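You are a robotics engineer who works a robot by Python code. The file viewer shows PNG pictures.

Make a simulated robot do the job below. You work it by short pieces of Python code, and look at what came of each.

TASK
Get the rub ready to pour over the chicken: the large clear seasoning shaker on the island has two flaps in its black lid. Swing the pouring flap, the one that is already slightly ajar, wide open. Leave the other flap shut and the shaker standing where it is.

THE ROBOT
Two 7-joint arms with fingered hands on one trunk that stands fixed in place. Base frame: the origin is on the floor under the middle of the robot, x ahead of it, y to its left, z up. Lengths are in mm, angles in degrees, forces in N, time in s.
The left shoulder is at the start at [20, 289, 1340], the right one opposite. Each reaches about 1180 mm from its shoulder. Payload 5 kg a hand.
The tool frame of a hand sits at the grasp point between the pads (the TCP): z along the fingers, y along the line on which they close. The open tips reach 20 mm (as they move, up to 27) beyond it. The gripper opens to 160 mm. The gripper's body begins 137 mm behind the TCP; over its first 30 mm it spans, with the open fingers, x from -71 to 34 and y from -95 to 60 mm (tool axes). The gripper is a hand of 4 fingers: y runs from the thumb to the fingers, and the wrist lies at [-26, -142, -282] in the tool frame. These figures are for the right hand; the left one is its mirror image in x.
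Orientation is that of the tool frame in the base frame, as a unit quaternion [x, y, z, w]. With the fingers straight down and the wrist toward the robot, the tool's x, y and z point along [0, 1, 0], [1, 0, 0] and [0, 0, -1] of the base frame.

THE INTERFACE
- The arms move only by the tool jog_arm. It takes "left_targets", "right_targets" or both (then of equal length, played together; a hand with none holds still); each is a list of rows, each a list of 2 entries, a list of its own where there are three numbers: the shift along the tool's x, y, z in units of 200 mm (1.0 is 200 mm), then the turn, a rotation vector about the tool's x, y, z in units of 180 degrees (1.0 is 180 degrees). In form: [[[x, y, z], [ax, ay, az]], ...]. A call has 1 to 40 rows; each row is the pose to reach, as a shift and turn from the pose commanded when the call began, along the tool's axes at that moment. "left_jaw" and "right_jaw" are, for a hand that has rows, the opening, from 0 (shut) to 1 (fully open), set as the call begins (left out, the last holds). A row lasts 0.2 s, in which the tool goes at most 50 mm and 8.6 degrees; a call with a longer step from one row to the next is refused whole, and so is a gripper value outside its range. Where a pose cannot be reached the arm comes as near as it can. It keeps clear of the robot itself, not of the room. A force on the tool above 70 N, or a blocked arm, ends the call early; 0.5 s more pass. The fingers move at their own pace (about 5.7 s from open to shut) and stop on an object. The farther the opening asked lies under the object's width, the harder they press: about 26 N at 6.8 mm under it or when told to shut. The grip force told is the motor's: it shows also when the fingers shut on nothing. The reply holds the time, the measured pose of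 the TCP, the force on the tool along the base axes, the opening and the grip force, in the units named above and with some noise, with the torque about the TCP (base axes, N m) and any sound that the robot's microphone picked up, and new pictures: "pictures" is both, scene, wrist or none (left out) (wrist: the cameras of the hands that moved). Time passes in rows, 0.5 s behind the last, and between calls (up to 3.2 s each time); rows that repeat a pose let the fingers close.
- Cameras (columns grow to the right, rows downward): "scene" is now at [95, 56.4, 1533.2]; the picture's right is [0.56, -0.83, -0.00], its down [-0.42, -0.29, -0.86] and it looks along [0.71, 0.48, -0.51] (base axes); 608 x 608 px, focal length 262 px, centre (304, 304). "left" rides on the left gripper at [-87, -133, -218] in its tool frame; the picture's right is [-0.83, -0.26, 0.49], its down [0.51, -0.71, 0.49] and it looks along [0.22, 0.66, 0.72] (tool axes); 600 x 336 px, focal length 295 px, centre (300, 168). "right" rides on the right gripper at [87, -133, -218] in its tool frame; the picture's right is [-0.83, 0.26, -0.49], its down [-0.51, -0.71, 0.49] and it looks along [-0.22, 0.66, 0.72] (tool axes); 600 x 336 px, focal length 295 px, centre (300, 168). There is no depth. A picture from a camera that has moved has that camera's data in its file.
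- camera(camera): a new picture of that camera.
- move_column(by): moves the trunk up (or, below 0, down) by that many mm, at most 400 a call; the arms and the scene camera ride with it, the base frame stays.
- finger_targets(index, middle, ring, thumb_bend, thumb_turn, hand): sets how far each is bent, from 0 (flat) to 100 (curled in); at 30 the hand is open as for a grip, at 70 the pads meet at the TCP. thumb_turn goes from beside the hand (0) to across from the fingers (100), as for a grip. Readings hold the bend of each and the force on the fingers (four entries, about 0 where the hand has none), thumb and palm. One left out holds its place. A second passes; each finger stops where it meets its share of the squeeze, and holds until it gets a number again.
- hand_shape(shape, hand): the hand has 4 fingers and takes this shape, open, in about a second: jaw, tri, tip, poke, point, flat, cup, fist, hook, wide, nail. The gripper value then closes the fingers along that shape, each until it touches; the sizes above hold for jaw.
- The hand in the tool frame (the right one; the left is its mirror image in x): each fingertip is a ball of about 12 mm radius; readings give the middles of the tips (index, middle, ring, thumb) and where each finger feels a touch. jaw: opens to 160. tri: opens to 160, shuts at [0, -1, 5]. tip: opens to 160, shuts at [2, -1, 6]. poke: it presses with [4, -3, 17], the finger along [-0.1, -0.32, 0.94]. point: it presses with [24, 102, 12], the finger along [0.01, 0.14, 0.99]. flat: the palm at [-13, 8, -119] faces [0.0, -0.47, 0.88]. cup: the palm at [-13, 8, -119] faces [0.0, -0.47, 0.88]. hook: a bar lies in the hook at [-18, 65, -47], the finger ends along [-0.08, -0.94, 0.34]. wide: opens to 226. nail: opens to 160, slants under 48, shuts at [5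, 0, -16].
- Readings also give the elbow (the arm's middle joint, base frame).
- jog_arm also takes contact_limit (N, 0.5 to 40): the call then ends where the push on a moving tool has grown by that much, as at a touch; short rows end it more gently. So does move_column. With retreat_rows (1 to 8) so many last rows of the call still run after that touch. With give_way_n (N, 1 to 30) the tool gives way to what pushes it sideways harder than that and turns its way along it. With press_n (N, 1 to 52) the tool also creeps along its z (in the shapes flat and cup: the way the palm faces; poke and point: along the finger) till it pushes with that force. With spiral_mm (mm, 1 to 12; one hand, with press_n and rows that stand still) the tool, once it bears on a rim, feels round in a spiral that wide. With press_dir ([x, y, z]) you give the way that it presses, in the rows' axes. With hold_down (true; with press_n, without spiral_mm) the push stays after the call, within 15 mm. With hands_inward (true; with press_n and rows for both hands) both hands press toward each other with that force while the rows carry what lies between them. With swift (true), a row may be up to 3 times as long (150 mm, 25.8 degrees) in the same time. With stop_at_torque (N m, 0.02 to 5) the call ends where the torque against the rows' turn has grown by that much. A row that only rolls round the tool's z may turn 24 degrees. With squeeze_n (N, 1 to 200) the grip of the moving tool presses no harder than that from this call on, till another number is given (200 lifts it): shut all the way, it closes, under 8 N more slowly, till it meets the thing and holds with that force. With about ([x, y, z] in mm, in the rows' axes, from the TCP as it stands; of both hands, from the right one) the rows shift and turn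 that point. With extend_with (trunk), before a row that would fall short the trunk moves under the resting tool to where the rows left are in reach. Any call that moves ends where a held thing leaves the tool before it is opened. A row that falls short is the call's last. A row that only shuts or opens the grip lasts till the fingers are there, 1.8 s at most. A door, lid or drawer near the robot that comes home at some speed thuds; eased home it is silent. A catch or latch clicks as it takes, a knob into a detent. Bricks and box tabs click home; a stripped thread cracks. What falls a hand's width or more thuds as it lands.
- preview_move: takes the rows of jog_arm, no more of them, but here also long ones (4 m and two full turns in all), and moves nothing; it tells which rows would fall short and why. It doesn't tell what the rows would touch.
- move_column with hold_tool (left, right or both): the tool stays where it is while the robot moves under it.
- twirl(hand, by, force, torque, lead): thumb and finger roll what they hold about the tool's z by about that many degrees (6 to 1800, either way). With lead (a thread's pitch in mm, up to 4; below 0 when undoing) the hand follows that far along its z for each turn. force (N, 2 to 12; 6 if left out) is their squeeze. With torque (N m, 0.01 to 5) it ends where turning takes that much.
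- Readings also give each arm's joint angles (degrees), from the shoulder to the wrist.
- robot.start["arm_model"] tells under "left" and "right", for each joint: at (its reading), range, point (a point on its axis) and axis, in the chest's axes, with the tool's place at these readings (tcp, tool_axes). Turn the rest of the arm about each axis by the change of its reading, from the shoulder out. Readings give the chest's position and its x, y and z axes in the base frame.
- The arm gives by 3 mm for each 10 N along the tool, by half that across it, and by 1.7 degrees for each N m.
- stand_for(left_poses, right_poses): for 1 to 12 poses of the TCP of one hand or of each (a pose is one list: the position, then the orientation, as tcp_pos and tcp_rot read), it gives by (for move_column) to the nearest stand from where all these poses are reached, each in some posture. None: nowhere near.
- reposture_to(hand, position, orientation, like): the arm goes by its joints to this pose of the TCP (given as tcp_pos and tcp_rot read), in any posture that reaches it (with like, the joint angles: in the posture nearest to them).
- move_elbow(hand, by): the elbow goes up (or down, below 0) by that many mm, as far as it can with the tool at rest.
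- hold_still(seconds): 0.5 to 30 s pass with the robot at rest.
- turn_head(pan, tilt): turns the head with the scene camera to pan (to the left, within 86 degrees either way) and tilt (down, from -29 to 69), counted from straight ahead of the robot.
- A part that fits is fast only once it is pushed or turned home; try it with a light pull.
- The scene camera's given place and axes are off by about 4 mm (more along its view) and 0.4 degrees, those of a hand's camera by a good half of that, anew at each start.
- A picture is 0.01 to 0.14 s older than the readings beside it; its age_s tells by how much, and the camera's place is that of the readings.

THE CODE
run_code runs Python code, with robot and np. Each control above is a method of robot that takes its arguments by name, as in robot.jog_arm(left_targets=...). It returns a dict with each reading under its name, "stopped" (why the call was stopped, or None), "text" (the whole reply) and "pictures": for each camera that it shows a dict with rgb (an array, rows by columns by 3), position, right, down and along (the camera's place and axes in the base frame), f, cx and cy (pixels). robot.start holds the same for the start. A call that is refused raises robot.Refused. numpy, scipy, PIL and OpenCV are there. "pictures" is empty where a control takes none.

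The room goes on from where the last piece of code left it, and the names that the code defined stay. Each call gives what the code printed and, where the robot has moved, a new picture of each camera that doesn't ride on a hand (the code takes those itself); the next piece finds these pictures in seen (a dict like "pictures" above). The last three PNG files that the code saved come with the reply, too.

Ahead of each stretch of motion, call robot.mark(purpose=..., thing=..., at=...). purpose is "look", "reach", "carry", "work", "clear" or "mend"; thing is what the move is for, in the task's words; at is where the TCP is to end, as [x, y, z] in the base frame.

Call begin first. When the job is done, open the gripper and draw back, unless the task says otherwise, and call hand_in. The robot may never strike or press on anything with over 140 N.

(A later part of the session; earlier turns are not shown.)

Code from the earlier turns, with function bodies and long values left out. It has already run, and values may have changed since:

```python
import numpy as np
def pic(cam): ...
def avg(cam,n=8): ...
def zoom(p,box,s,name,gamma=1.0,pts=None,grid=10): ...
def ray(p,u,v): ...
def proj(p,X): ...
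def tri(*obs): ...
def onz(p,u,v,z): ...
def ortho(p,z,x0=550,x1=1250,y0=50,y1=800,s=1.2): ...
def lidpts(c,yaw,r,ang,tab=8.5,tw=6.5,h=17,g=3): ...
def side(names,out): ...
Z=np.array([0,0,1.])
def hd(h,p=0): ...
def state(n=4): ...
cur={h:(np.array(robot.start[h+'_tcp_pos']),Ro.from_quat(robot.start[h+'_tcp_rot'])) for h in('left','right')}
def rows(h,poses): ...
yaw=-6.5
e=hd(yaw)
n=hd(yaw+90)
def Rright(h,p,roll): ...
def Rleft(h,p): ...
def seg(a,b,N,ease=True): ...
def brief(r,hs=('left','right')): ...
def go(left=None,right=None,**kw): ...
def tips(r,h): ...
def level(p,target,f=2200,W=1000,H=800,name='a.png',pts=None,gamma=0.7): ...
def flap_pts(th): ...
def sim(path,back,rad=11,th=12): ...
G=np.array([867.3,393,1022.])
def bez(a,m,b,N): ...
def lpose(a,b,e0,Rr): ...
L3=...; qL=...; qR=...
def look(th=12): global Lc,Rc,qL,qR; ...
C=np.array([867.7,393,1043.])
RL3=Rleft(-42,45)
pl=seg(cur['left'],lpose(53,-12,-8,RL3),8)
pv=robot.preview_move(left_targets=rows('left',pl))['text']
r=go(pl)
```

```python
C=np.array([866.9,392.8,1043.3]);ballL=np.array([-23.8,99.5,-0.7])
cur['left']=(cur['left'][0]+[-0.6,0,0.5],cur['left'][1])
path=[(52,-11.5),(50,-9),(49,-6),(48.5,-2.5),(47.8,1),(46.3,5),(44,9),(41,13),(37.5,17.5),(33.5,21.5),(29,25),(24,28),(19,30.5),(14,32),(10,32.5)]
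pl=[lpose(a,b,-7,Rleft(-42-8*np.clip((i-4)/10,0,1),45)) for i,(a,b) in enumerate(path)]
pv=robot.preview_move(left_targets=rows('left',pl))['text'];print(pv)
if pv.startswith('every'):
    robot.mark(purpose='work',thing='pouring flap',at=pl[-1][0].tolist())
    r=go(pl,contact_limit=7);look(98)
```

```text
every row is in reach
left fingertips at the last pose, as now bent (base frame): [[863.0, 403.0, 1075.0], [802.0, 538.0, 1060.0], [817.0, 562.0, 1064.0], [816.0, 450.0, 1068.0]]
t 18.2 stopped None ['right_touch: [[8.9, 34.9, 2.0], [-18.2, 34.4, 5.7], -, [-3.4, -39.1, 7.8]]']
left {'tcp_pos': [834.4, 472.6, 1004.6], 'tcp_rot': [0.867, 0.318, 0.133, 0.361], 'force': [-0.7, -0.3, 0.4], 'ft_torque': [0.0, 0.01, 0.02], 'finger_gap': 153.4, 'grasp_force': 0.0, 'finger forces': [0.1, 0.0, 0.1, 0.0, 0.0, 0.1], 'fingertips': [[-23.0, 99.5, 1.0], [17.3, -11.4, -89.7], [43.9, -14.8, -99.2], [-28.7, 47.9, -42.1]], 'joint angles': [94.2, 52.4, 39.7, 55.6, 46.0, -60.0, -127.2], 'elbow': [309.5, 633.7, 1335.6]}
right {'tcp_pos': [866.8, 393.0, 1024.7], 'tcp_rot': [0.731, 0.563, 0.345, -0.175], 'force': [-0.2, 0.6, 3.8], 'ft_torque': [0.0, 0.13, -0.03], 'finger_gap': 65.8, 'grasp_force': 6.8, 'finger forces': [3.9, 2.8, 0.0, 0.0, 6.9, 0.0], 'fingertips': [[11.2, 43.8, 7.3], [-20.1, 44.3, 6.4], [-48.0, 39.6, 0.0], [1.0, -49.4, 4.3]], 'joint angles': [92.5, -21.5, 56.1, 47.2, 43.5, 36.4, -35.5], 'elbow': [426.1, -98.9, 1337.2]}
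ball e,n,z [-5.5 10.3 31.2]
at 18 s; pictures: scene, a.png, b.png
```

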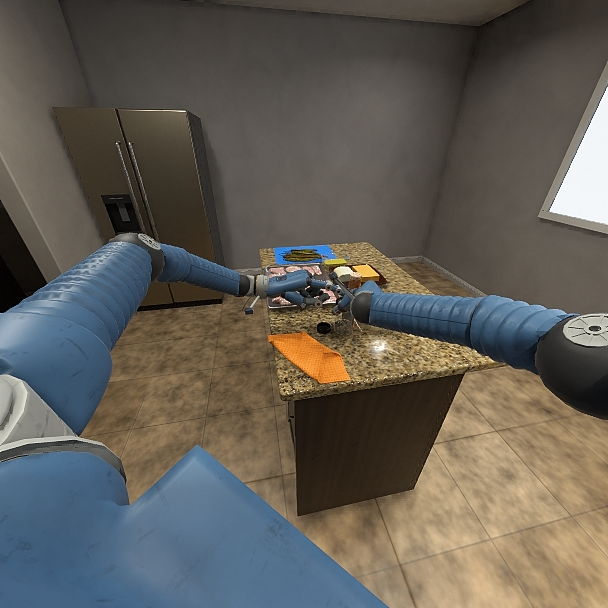

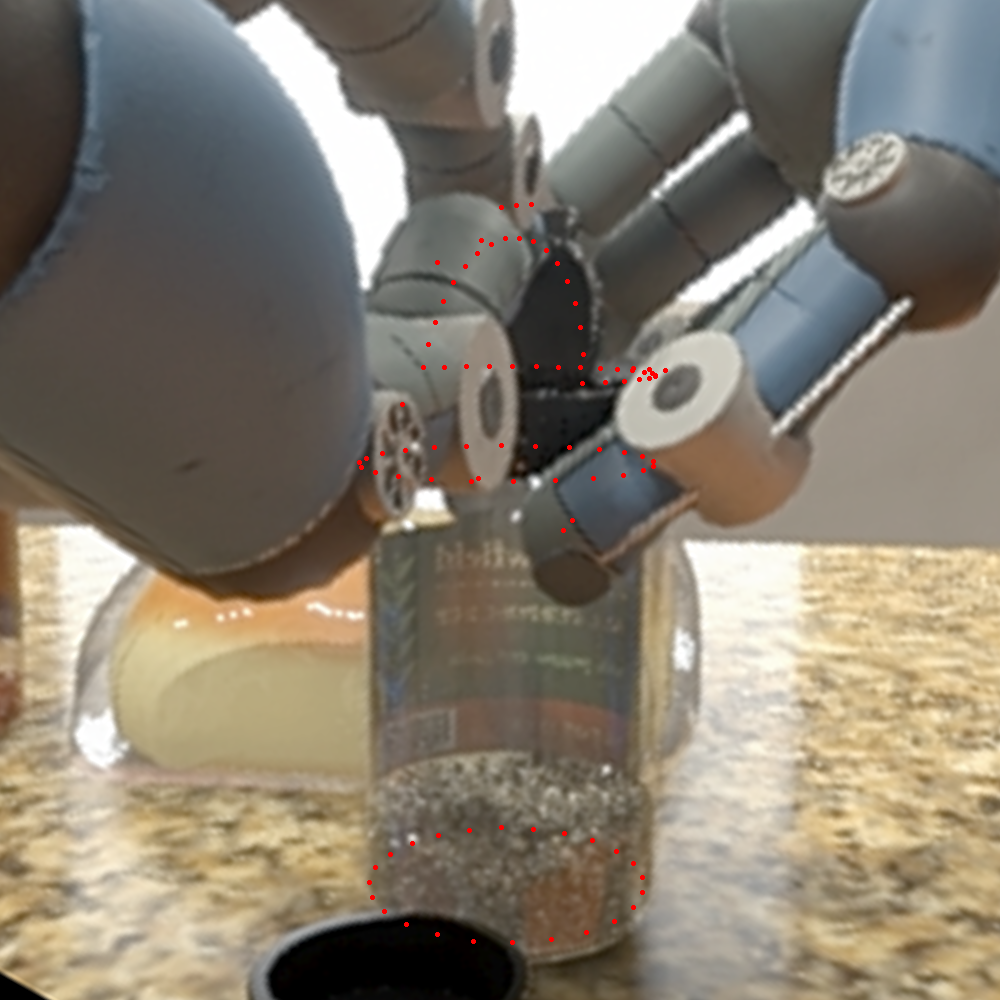

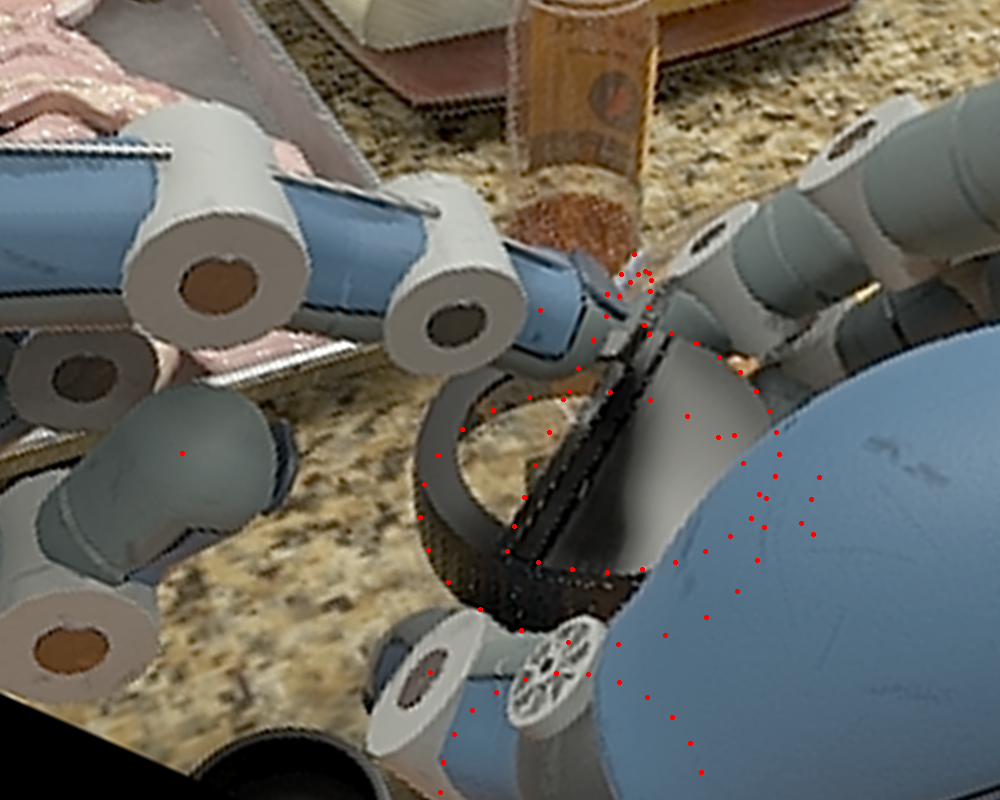

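```python
RL4=Rleft(-50,45)
path=[(8,32.5),(6,32.4),(4,32.2),(2,31.9),(0,31.5),(-2,31),(-4,30.3),(-6,29.5)]
pl=[lpose(a,b,-7,RL4) for a,b in path]
robot.mark(purpose='work',thing='pouring flap',at=pl[-1][0].tolist())
r=go(pl,contact_limit=1.5);look(130)
```

```text
t 19.6 stopped stopped in row 5 (left hand): the force on the tool changed by as much as was asked; the commanded pose now lies on the row's line, as far along as the tool got ['left_touch: [[-32.5, 108.9, 9.3], -, -, -]', 'right_touch: [[8.0, 35.0, 3.1], [-18.6, 33.7, 5.3], -, [-3.8, -39.2, 8.0]]']
left {'tcp_pos': [836.2, 467.8, 1005.3], 'tcp_rot': [0.865, 0.318, 0.133, 0.365], 'force': [-0.3, 0.8, 0.1], 'ft_torque': [-0.12, 0.01, 0.02], 'finger_gap': 0.1, 'grasp_force': 0.2, 'finger forces': [1.1, 0.1, 0.0, 0.1, 0.1, 0.1], 'fingertips': [[-23.4, 99.4, 0.4], [17.3, -11.4, -89.7], [43.9, -14.8, -99.2], [-28.7, 47.9, -42.1]], 'joint angles': [94.0, 52.4, 40.1, 56.1, 46.4, -59.7, -127.4], 'elbow': [311.8, 628.4, 1332.5]}
right {'tcp_pos': [866.0, 391.8, 1025.1], 'tcp_rot': [0.732, 0.562, 0.344, -0.176], 'force': [-0.4, -0.5, 2.2], 'ft_torque': [0.02, 0.05, 0.0], 'finger_gap': 65.8, 'grasp_force': 7.9, 'finger forces': [3.6, 3.0, 0.0, 0.0, 6.3, 0.1], 'fingertips': [[11.2, 43.8, 7.3], [-20.1, 44.3, 6.4], [-48.0, 39.6, 0.0], [0.6, -48.9, 3.6]], 'joint angles': [92.7, -21.3, 56.3, 47.5, 43.9, 36.5, -35.7], 'elbow': [426.6, -98.4, 1340.3]}
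ball e,n,z [-4.1  6.4 32.9]
at 20 s; pictures: scene, a.png, b.png
```

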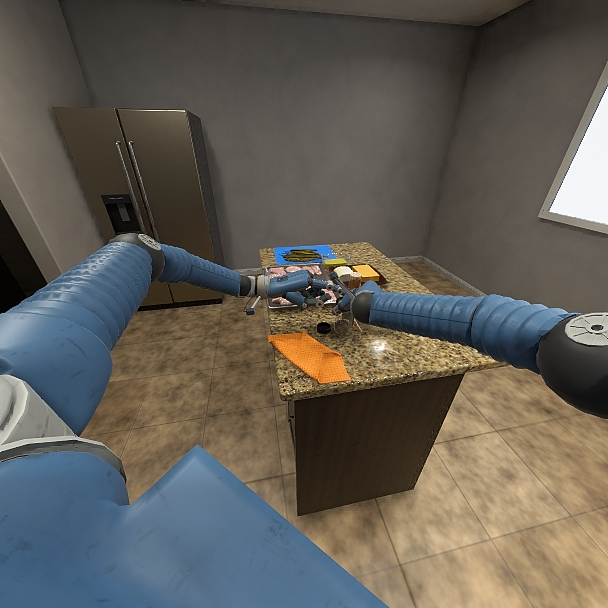

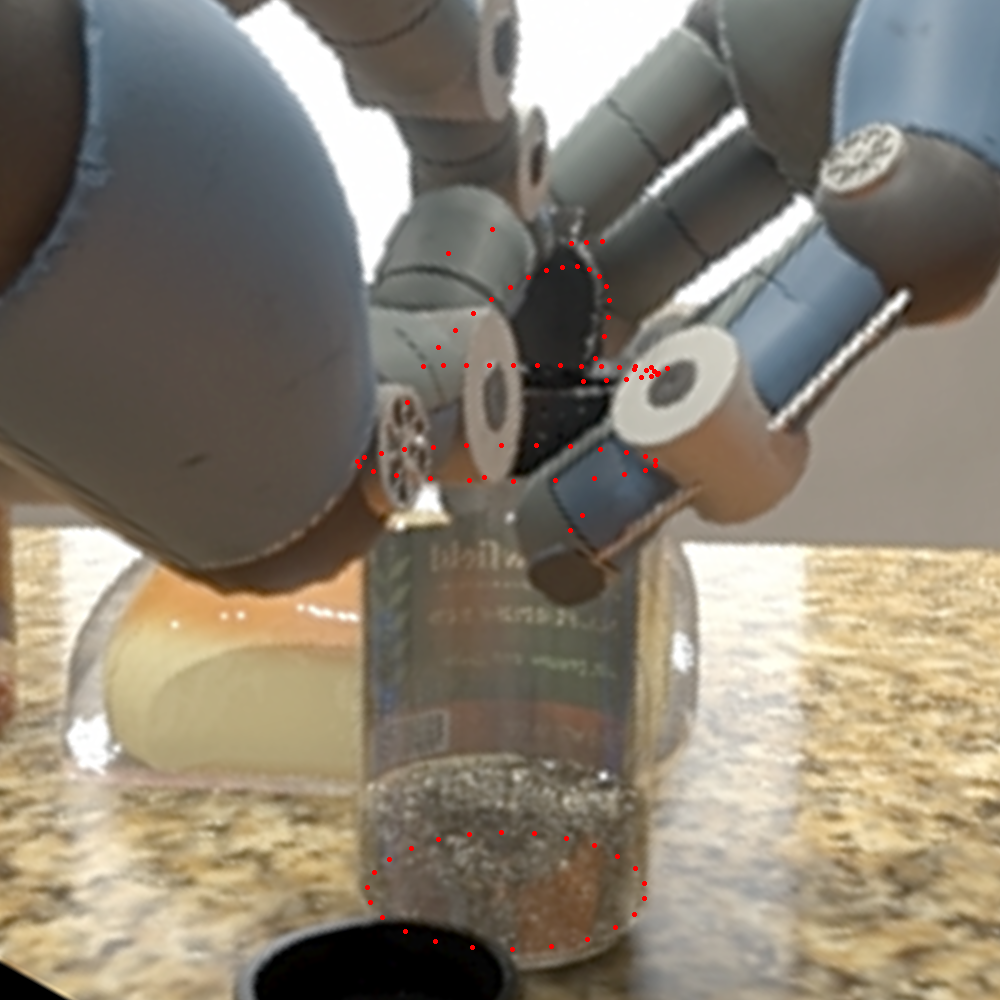

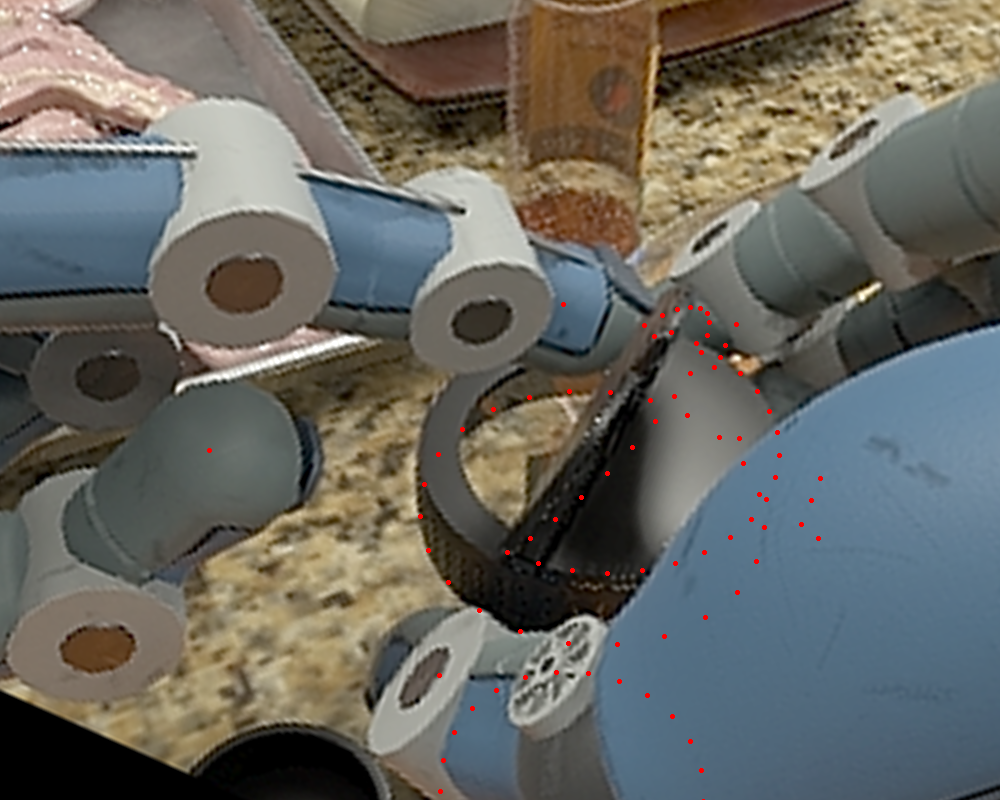

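```python
Ra,La=Rc,Lc
print(robot.preview_move(left_targets=[[[0,0,0],[0,0,0]]])['text'],tips(r,'left')[0])
p0,R0=cur['left'];d=-n*0.93-Z*0.36
pl=[(p0+d*s,R0) for s in(1,2,3)]
robot.mark(purpose='work',thing='pouring flap',at=pl[-1][0].tolist())
r=go(pl,contact_limit=2.5)
Lc,Rc=avg('left'),avg('right')
B=tips(r,'left')[0]-C;print('ball e,n,z',np.array([B@e,B@n,B[2]]))
zoom(Ra,(255,160,345,260),7,'t1.png',0.6);zoom(Rc,(255,160,345,260),7,'t2.png',0.6);side(['t1.png','t2.png'],'a.png')
pts=lidpts(C-n*1.2,yaw,35.5,115,tab=7.5,h=21)
level(La,C,f=2000,W=640,H=700,name='t1.png',pts=pts);level(Lc,C,f=2000,W=640,H=700,name='t2.png',pts=pts);side(['t1.png','t2.png'],'b.png')
```

```text
every row is in reach
left fingertips at the last pose, as now bent (base frame): [[862.0, 398.0, 1075.0], [802.0, 533.0, 1060.0], [816.0, 557.0, 1064.0], [815.0, 445.0, 1068.0]] [ 863.6  399.6 1076.2]
t 20.7 stopped None ['left_touch: [[-32.7, 110.6, 8.7], -, -, -]', 'right_touch: [[7.5, 34.7, 3.7], [-18.0, 34.2, 6.3], -, [-4.6, -39.5, 8.1]]']
left {'tcp_pos': [834.1, 465.1, 1004.3], 'tcp_rot': [0.865, 0.318, 0.13, 0.366], 'force': [0.4, 2.7, 1.9], 'ft_torque': [-0.31, -0.07, 0.06], 'finger_gap': 153.5, 'grasp_force': 0.0, 'finger forces': [3.3, 0.0, 0.0, 0.1, 0.0, 0.0], 'fingertips': [[-23.9, 101.4, -0.6], [17.3, -11.4, -89.7], [43.9, -14.8, -99.2], [-28.7, 47.9, -42.1]], 'joint angles': [94.0, 52.4, 40.2, 56.4, 46.5, -59.5, -127.4], 'elbow': [311.8, 628.4, 1332.5]}
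right {'tcp_pos': [867.1, 390.0, 1025.7], 'tcp_rot': [0.732, 0.562, 0.344, -0.176], 'force': [0.5, -2.6, 0.4], 'ft_torque': [0.02, 0.18, 0.02], 'finger_gap': 65.9, 'grasp_force': 7.3, 'finger forces': [3.8, 3.1, 0.0, 0.0, 6.7, 0.1], 'fingertips': [[11.2, 43.8, 7.3], [-20.1, 44.3, 6.4], [-48.0, 39.6, 0.0], [0.6, -48.9, 3.6]], 'joint angles': [92.7, -21.2, 56.3, 47.6, 43.9, 36.5, -35.7], 'elbow': [426.6, -98.4, 1340.3]}
ball e,n,z [-5.6  2.9 34.2]
at 21 s; pictures: scene, a.png, b.png
```

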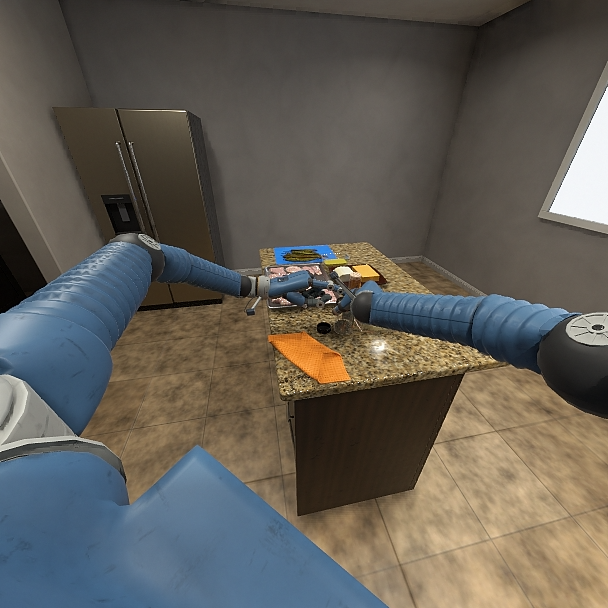

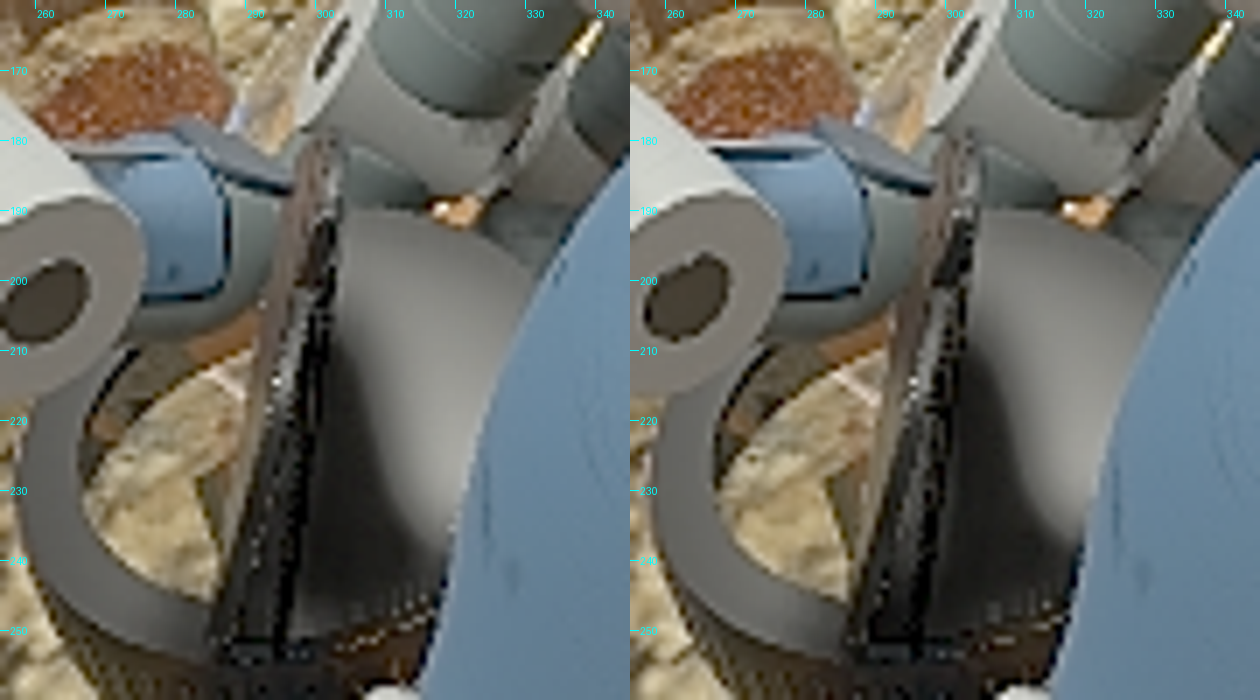

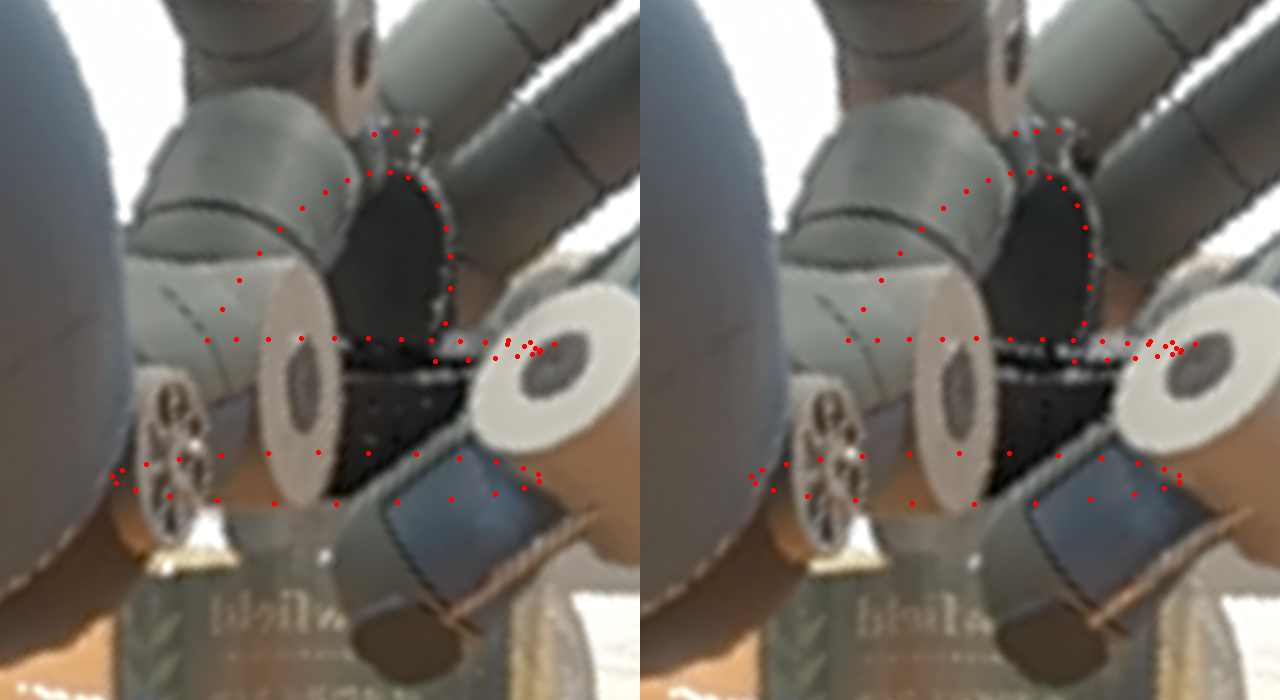

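```python
pl=seg(cur['left'],lpose(85,75,-55,Rleft(-32,45)),9)
pv=robot.preview_move(left_targets=rows('left',pl))['text'];print(pv)
if pv.startswith('every'):
    robot.mark(purpose='clear',thing='pouring flap',at=pl[-1][0].tolist())
    r=go(pl);look(115)
```

```text
every row is in reach
left fingertips at the last pose, as now bent (base frame): [[822.0, 481.0, 1119.0], [723.0, 592.0, 1105.0], [730.0, 619.0, 1109.0], [763.0, 512.0, 1111.0]]
t 22.9 stopped None ['right_touch: [[8.0, 34.0, 2.8], [-17.9, 34.2, 5.4], -, [-5.3, -38.7, 7.9]]']
left {'tcp_pos': [775.0, 540.1, 1048.1], 'tcp_rot': [0.811, 0.447, 0.185, 0.329], 'force': [0.2, -1.1, 0.2], 'ft_torque': [-0.03, 0.03, -0.04], 'finger_gap': 0.0, 'grasp_force': 0.2, 'finger forces': [0.0, 0.1, 0.0, 0.1, 0.0, 0.0], 'fingertips': [[-24.1, 101.2, -0.4], [17.3, -11.4, -89.7], [45.5, -15.3, -98.3], [-28.7, 47.9, -42.1]], 'joint angles': [110.0, 73.7, 39.0, 84.1, 45.8, -33.5, -136.0], 'elbow': [165.9, 712.3, 1364.7]}
right {'tcp_pos': [866.9, 390.7, 1024.4], 'tcp_rot': [0.732, 0.562, 0.344, -0.176], 'force': [0.0, 0.1, 0.8], 'ft_torque': [0.02, 0.12, 0.0], 'finger_gap': 65.8, 'grasp_force': 7.2, 'finger forces': [3.7, 2.7, 0.0, 0.0, 6.4, 0.0], 'fingertips': [[11.2, 43.8, 7.3], [-20.1, 44.3, 6.4], [-48.0, 39.6, 0.0], [0.6, -48.9, 3.6]], 'joint angles': [92.5, -21.3, 56.2, 47.2, 44.0, 36.3, -35.8], 'elbow': [428.8, -101.6, 1340.2]}
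ball e,n,z [-53.6  82.7  75.7]
at 23 s; pictures: scene, a.png, b.png
```

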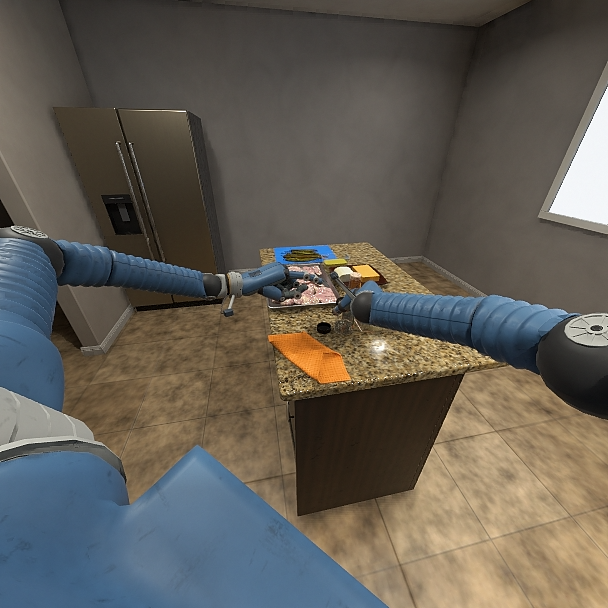

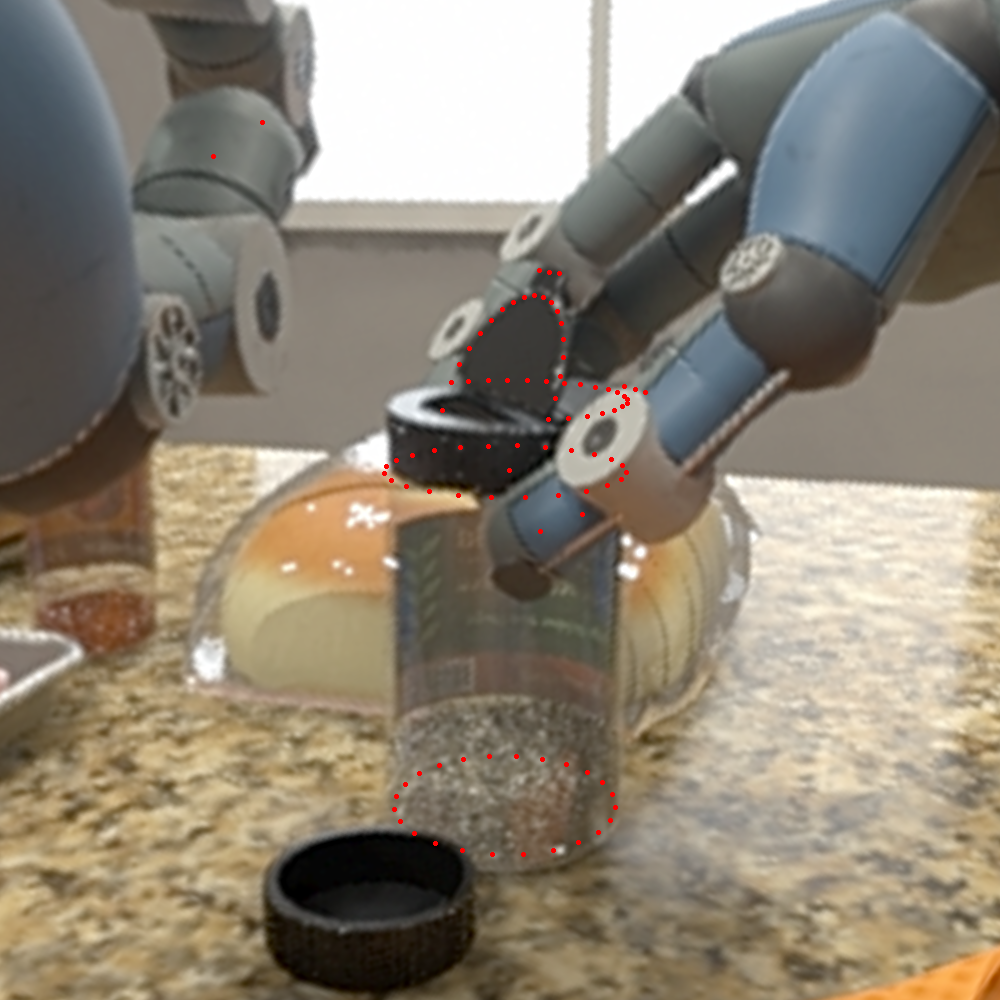

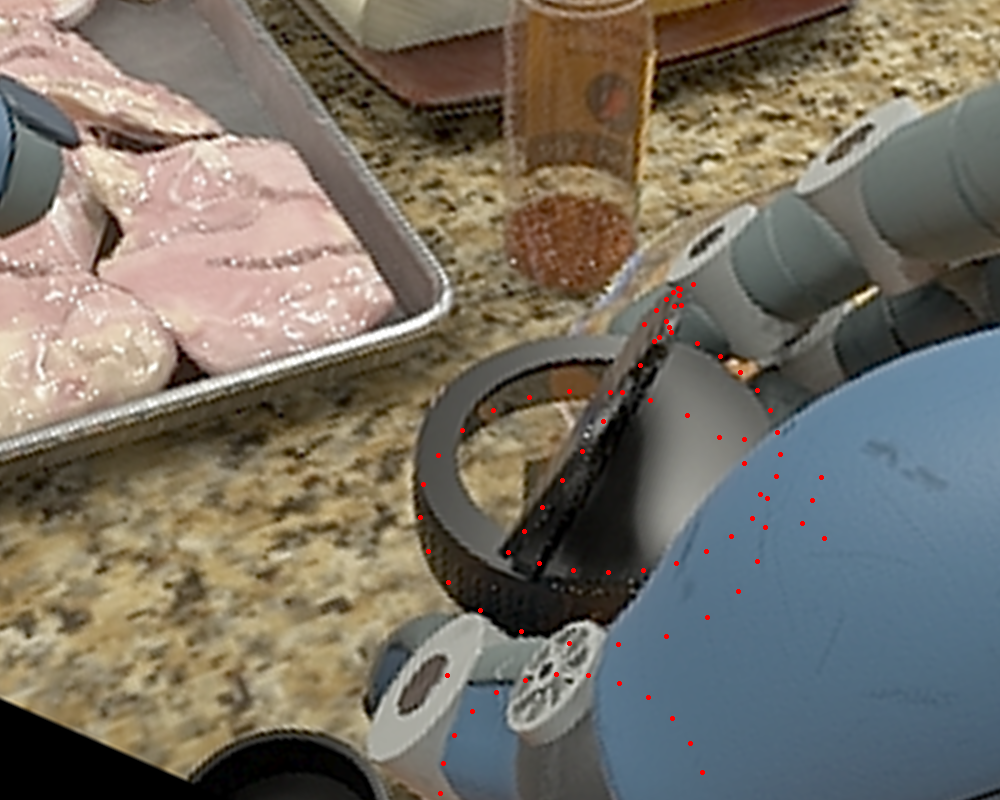

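```python
p0,R0=cur['right'];end=(p0-R0.apply([0,0,190]),R0)
pr=[cur['right']]*5+seg(cur['right'],end,11)
pv=robot.preview_move(right_targets=rows('right',pr))['text'];print(pv)
if pv.startswith('every'):
    robot.mark(purpose='clear',thing='seasoning shaker',at=end[0].tolist())
    r=go(None,pr,right_jaw=0.58);look(115)
    zoom(avg('scene'),(250,220,450,400),5,'c.png',1.0,grid=0)
```

```text
every row is in reach
right fingertips at the last pose, as now bent (base frame): [[854.0, 268.0, 1166.0], [850.0, 246.0, 1145.0], [841.0, 224.0, 1129.0], [764.0, 287.0, 1148.0]]
t 27.6 stopped None []
left {'tcp_pos': [774.8, 540.3, 1048.1], 'tcp_rot': [0.812, 0.446, 0.183, 0.329], 'force': [-0.7, -0.4, -0.4], 'ft_torque': [-0.01, 0.01, -0.01], 'finger_gap': 0.0, 'grasp_force': 0.1, 'finger forces': [0.0, 0.1, 0.0, 0.1, 0.0, 0.0], 'fingertips': [[-24.1, 101.2, -0.4], [17.3, -11.4, -89.7], [43.8, -15.2, -98.7], [-28.7, 47.9, -42.1]], 'joint angles': [110.1, 73.7, 38.9, 83.9, 45.5, -33.9, -135.7], 'elbow': [166.8, 714.0, 1364.1]}
right {'tcp_pos': [806.6, 270.9, 1158.8], 'tcp_rot': [0.731, 0.562, 0.345, -0.175], 'force': [-0.5, 0.2, -1.1], 'ft_torque': [-0.02, 0.01, 0.03], 'finger_gap': 92.2, 'grasp_force': 0.0, 'finger forces': [0.0, 0.1, 0.0, 0.0, 0.0, 0.0], 'fingertips': [[10.9, 59.2, 6.3], [-18.8, 58.0, 6.6], [-48.8, 59.2, -0.9], [0.2, -60.1, 3.8]], 'joint angles': [111.5, -1.1, 60.7, 85.1, 42.2, 46.4, -27.6], 'elbow': [439.7, -252.5, 1488.4]}
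ball e,n,z [-53.8  82.7  75.6]
at 28 s; pictures: scene, a.png, b.png, c.png
```

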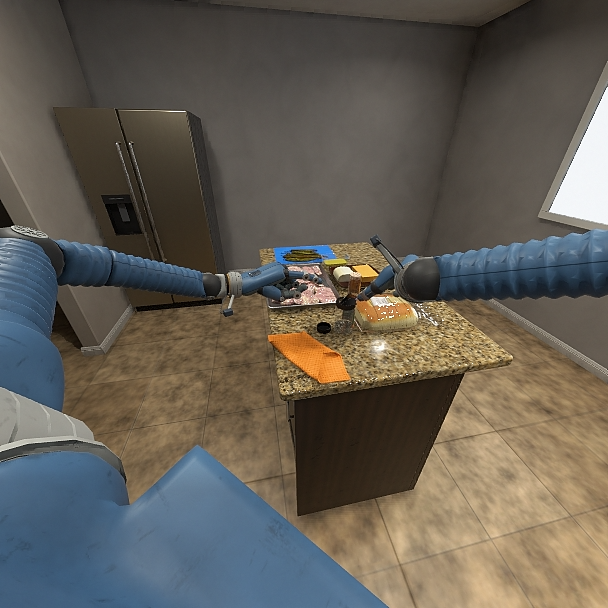

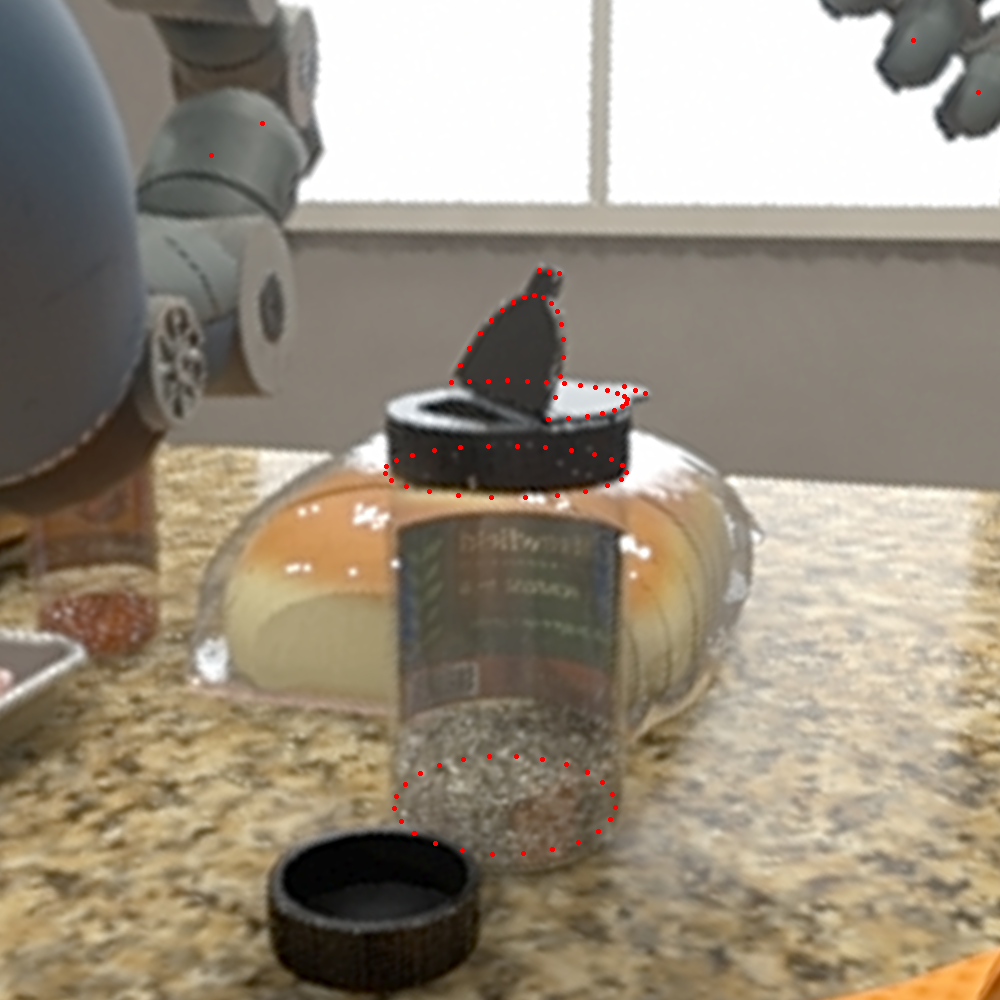

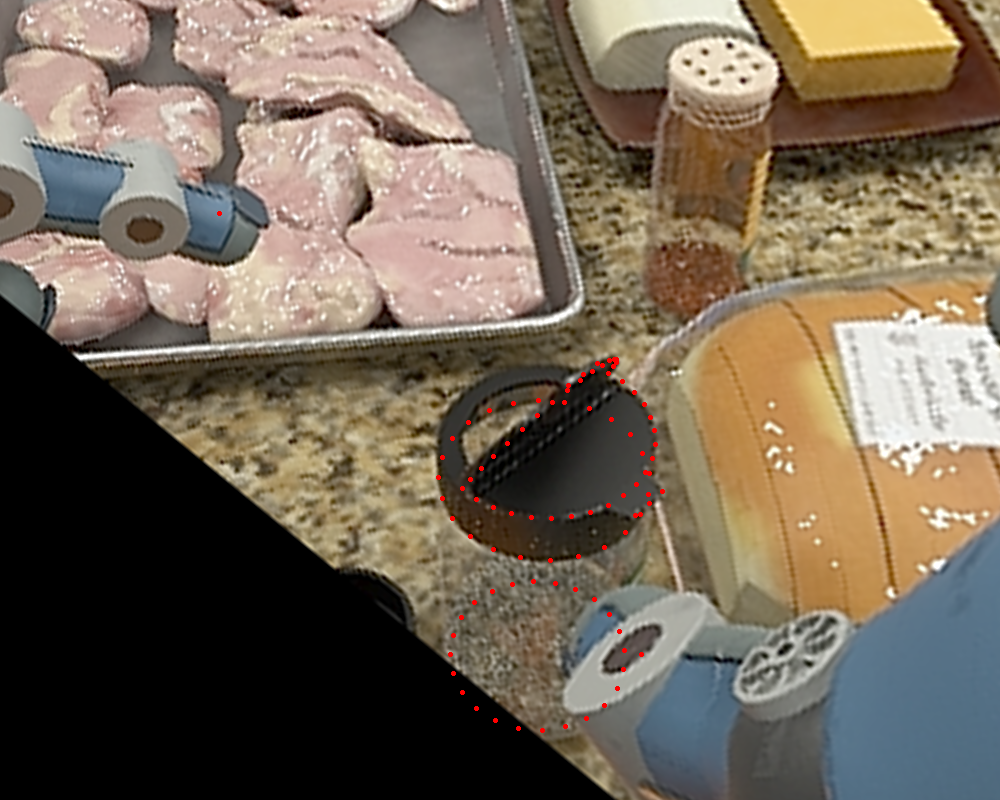

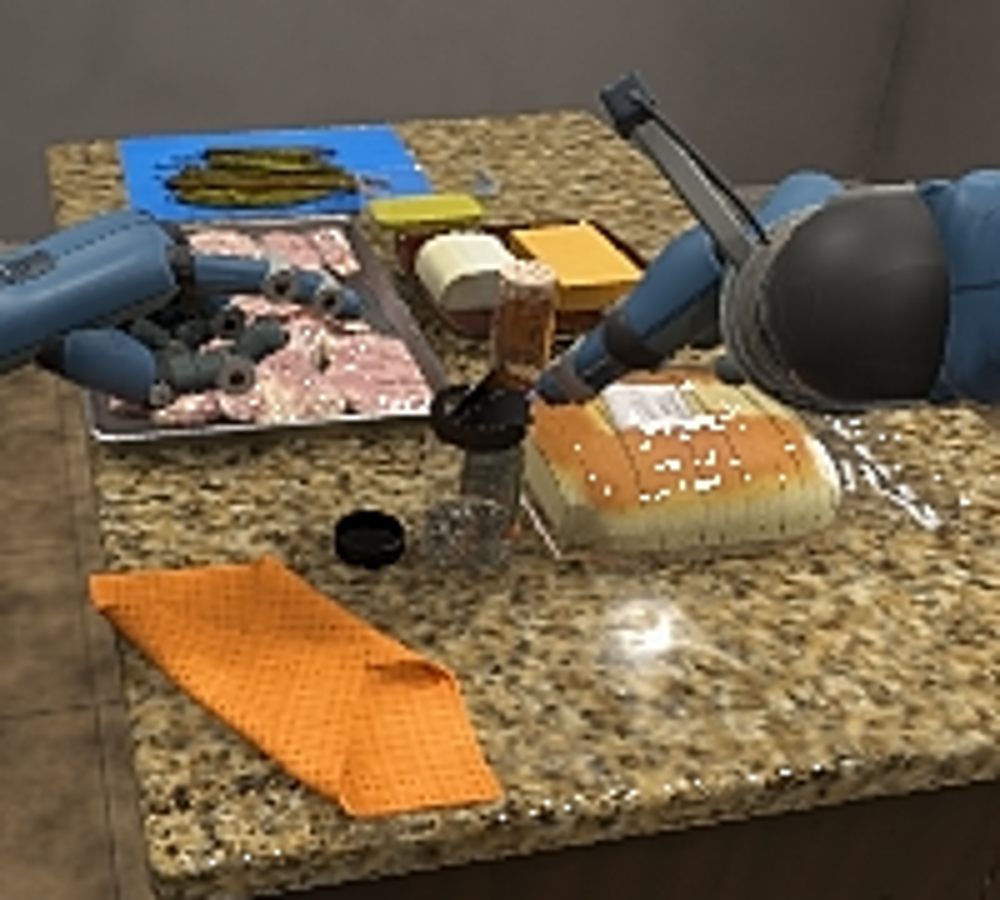

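Request:
hand_in()

```text
Handed in.
```

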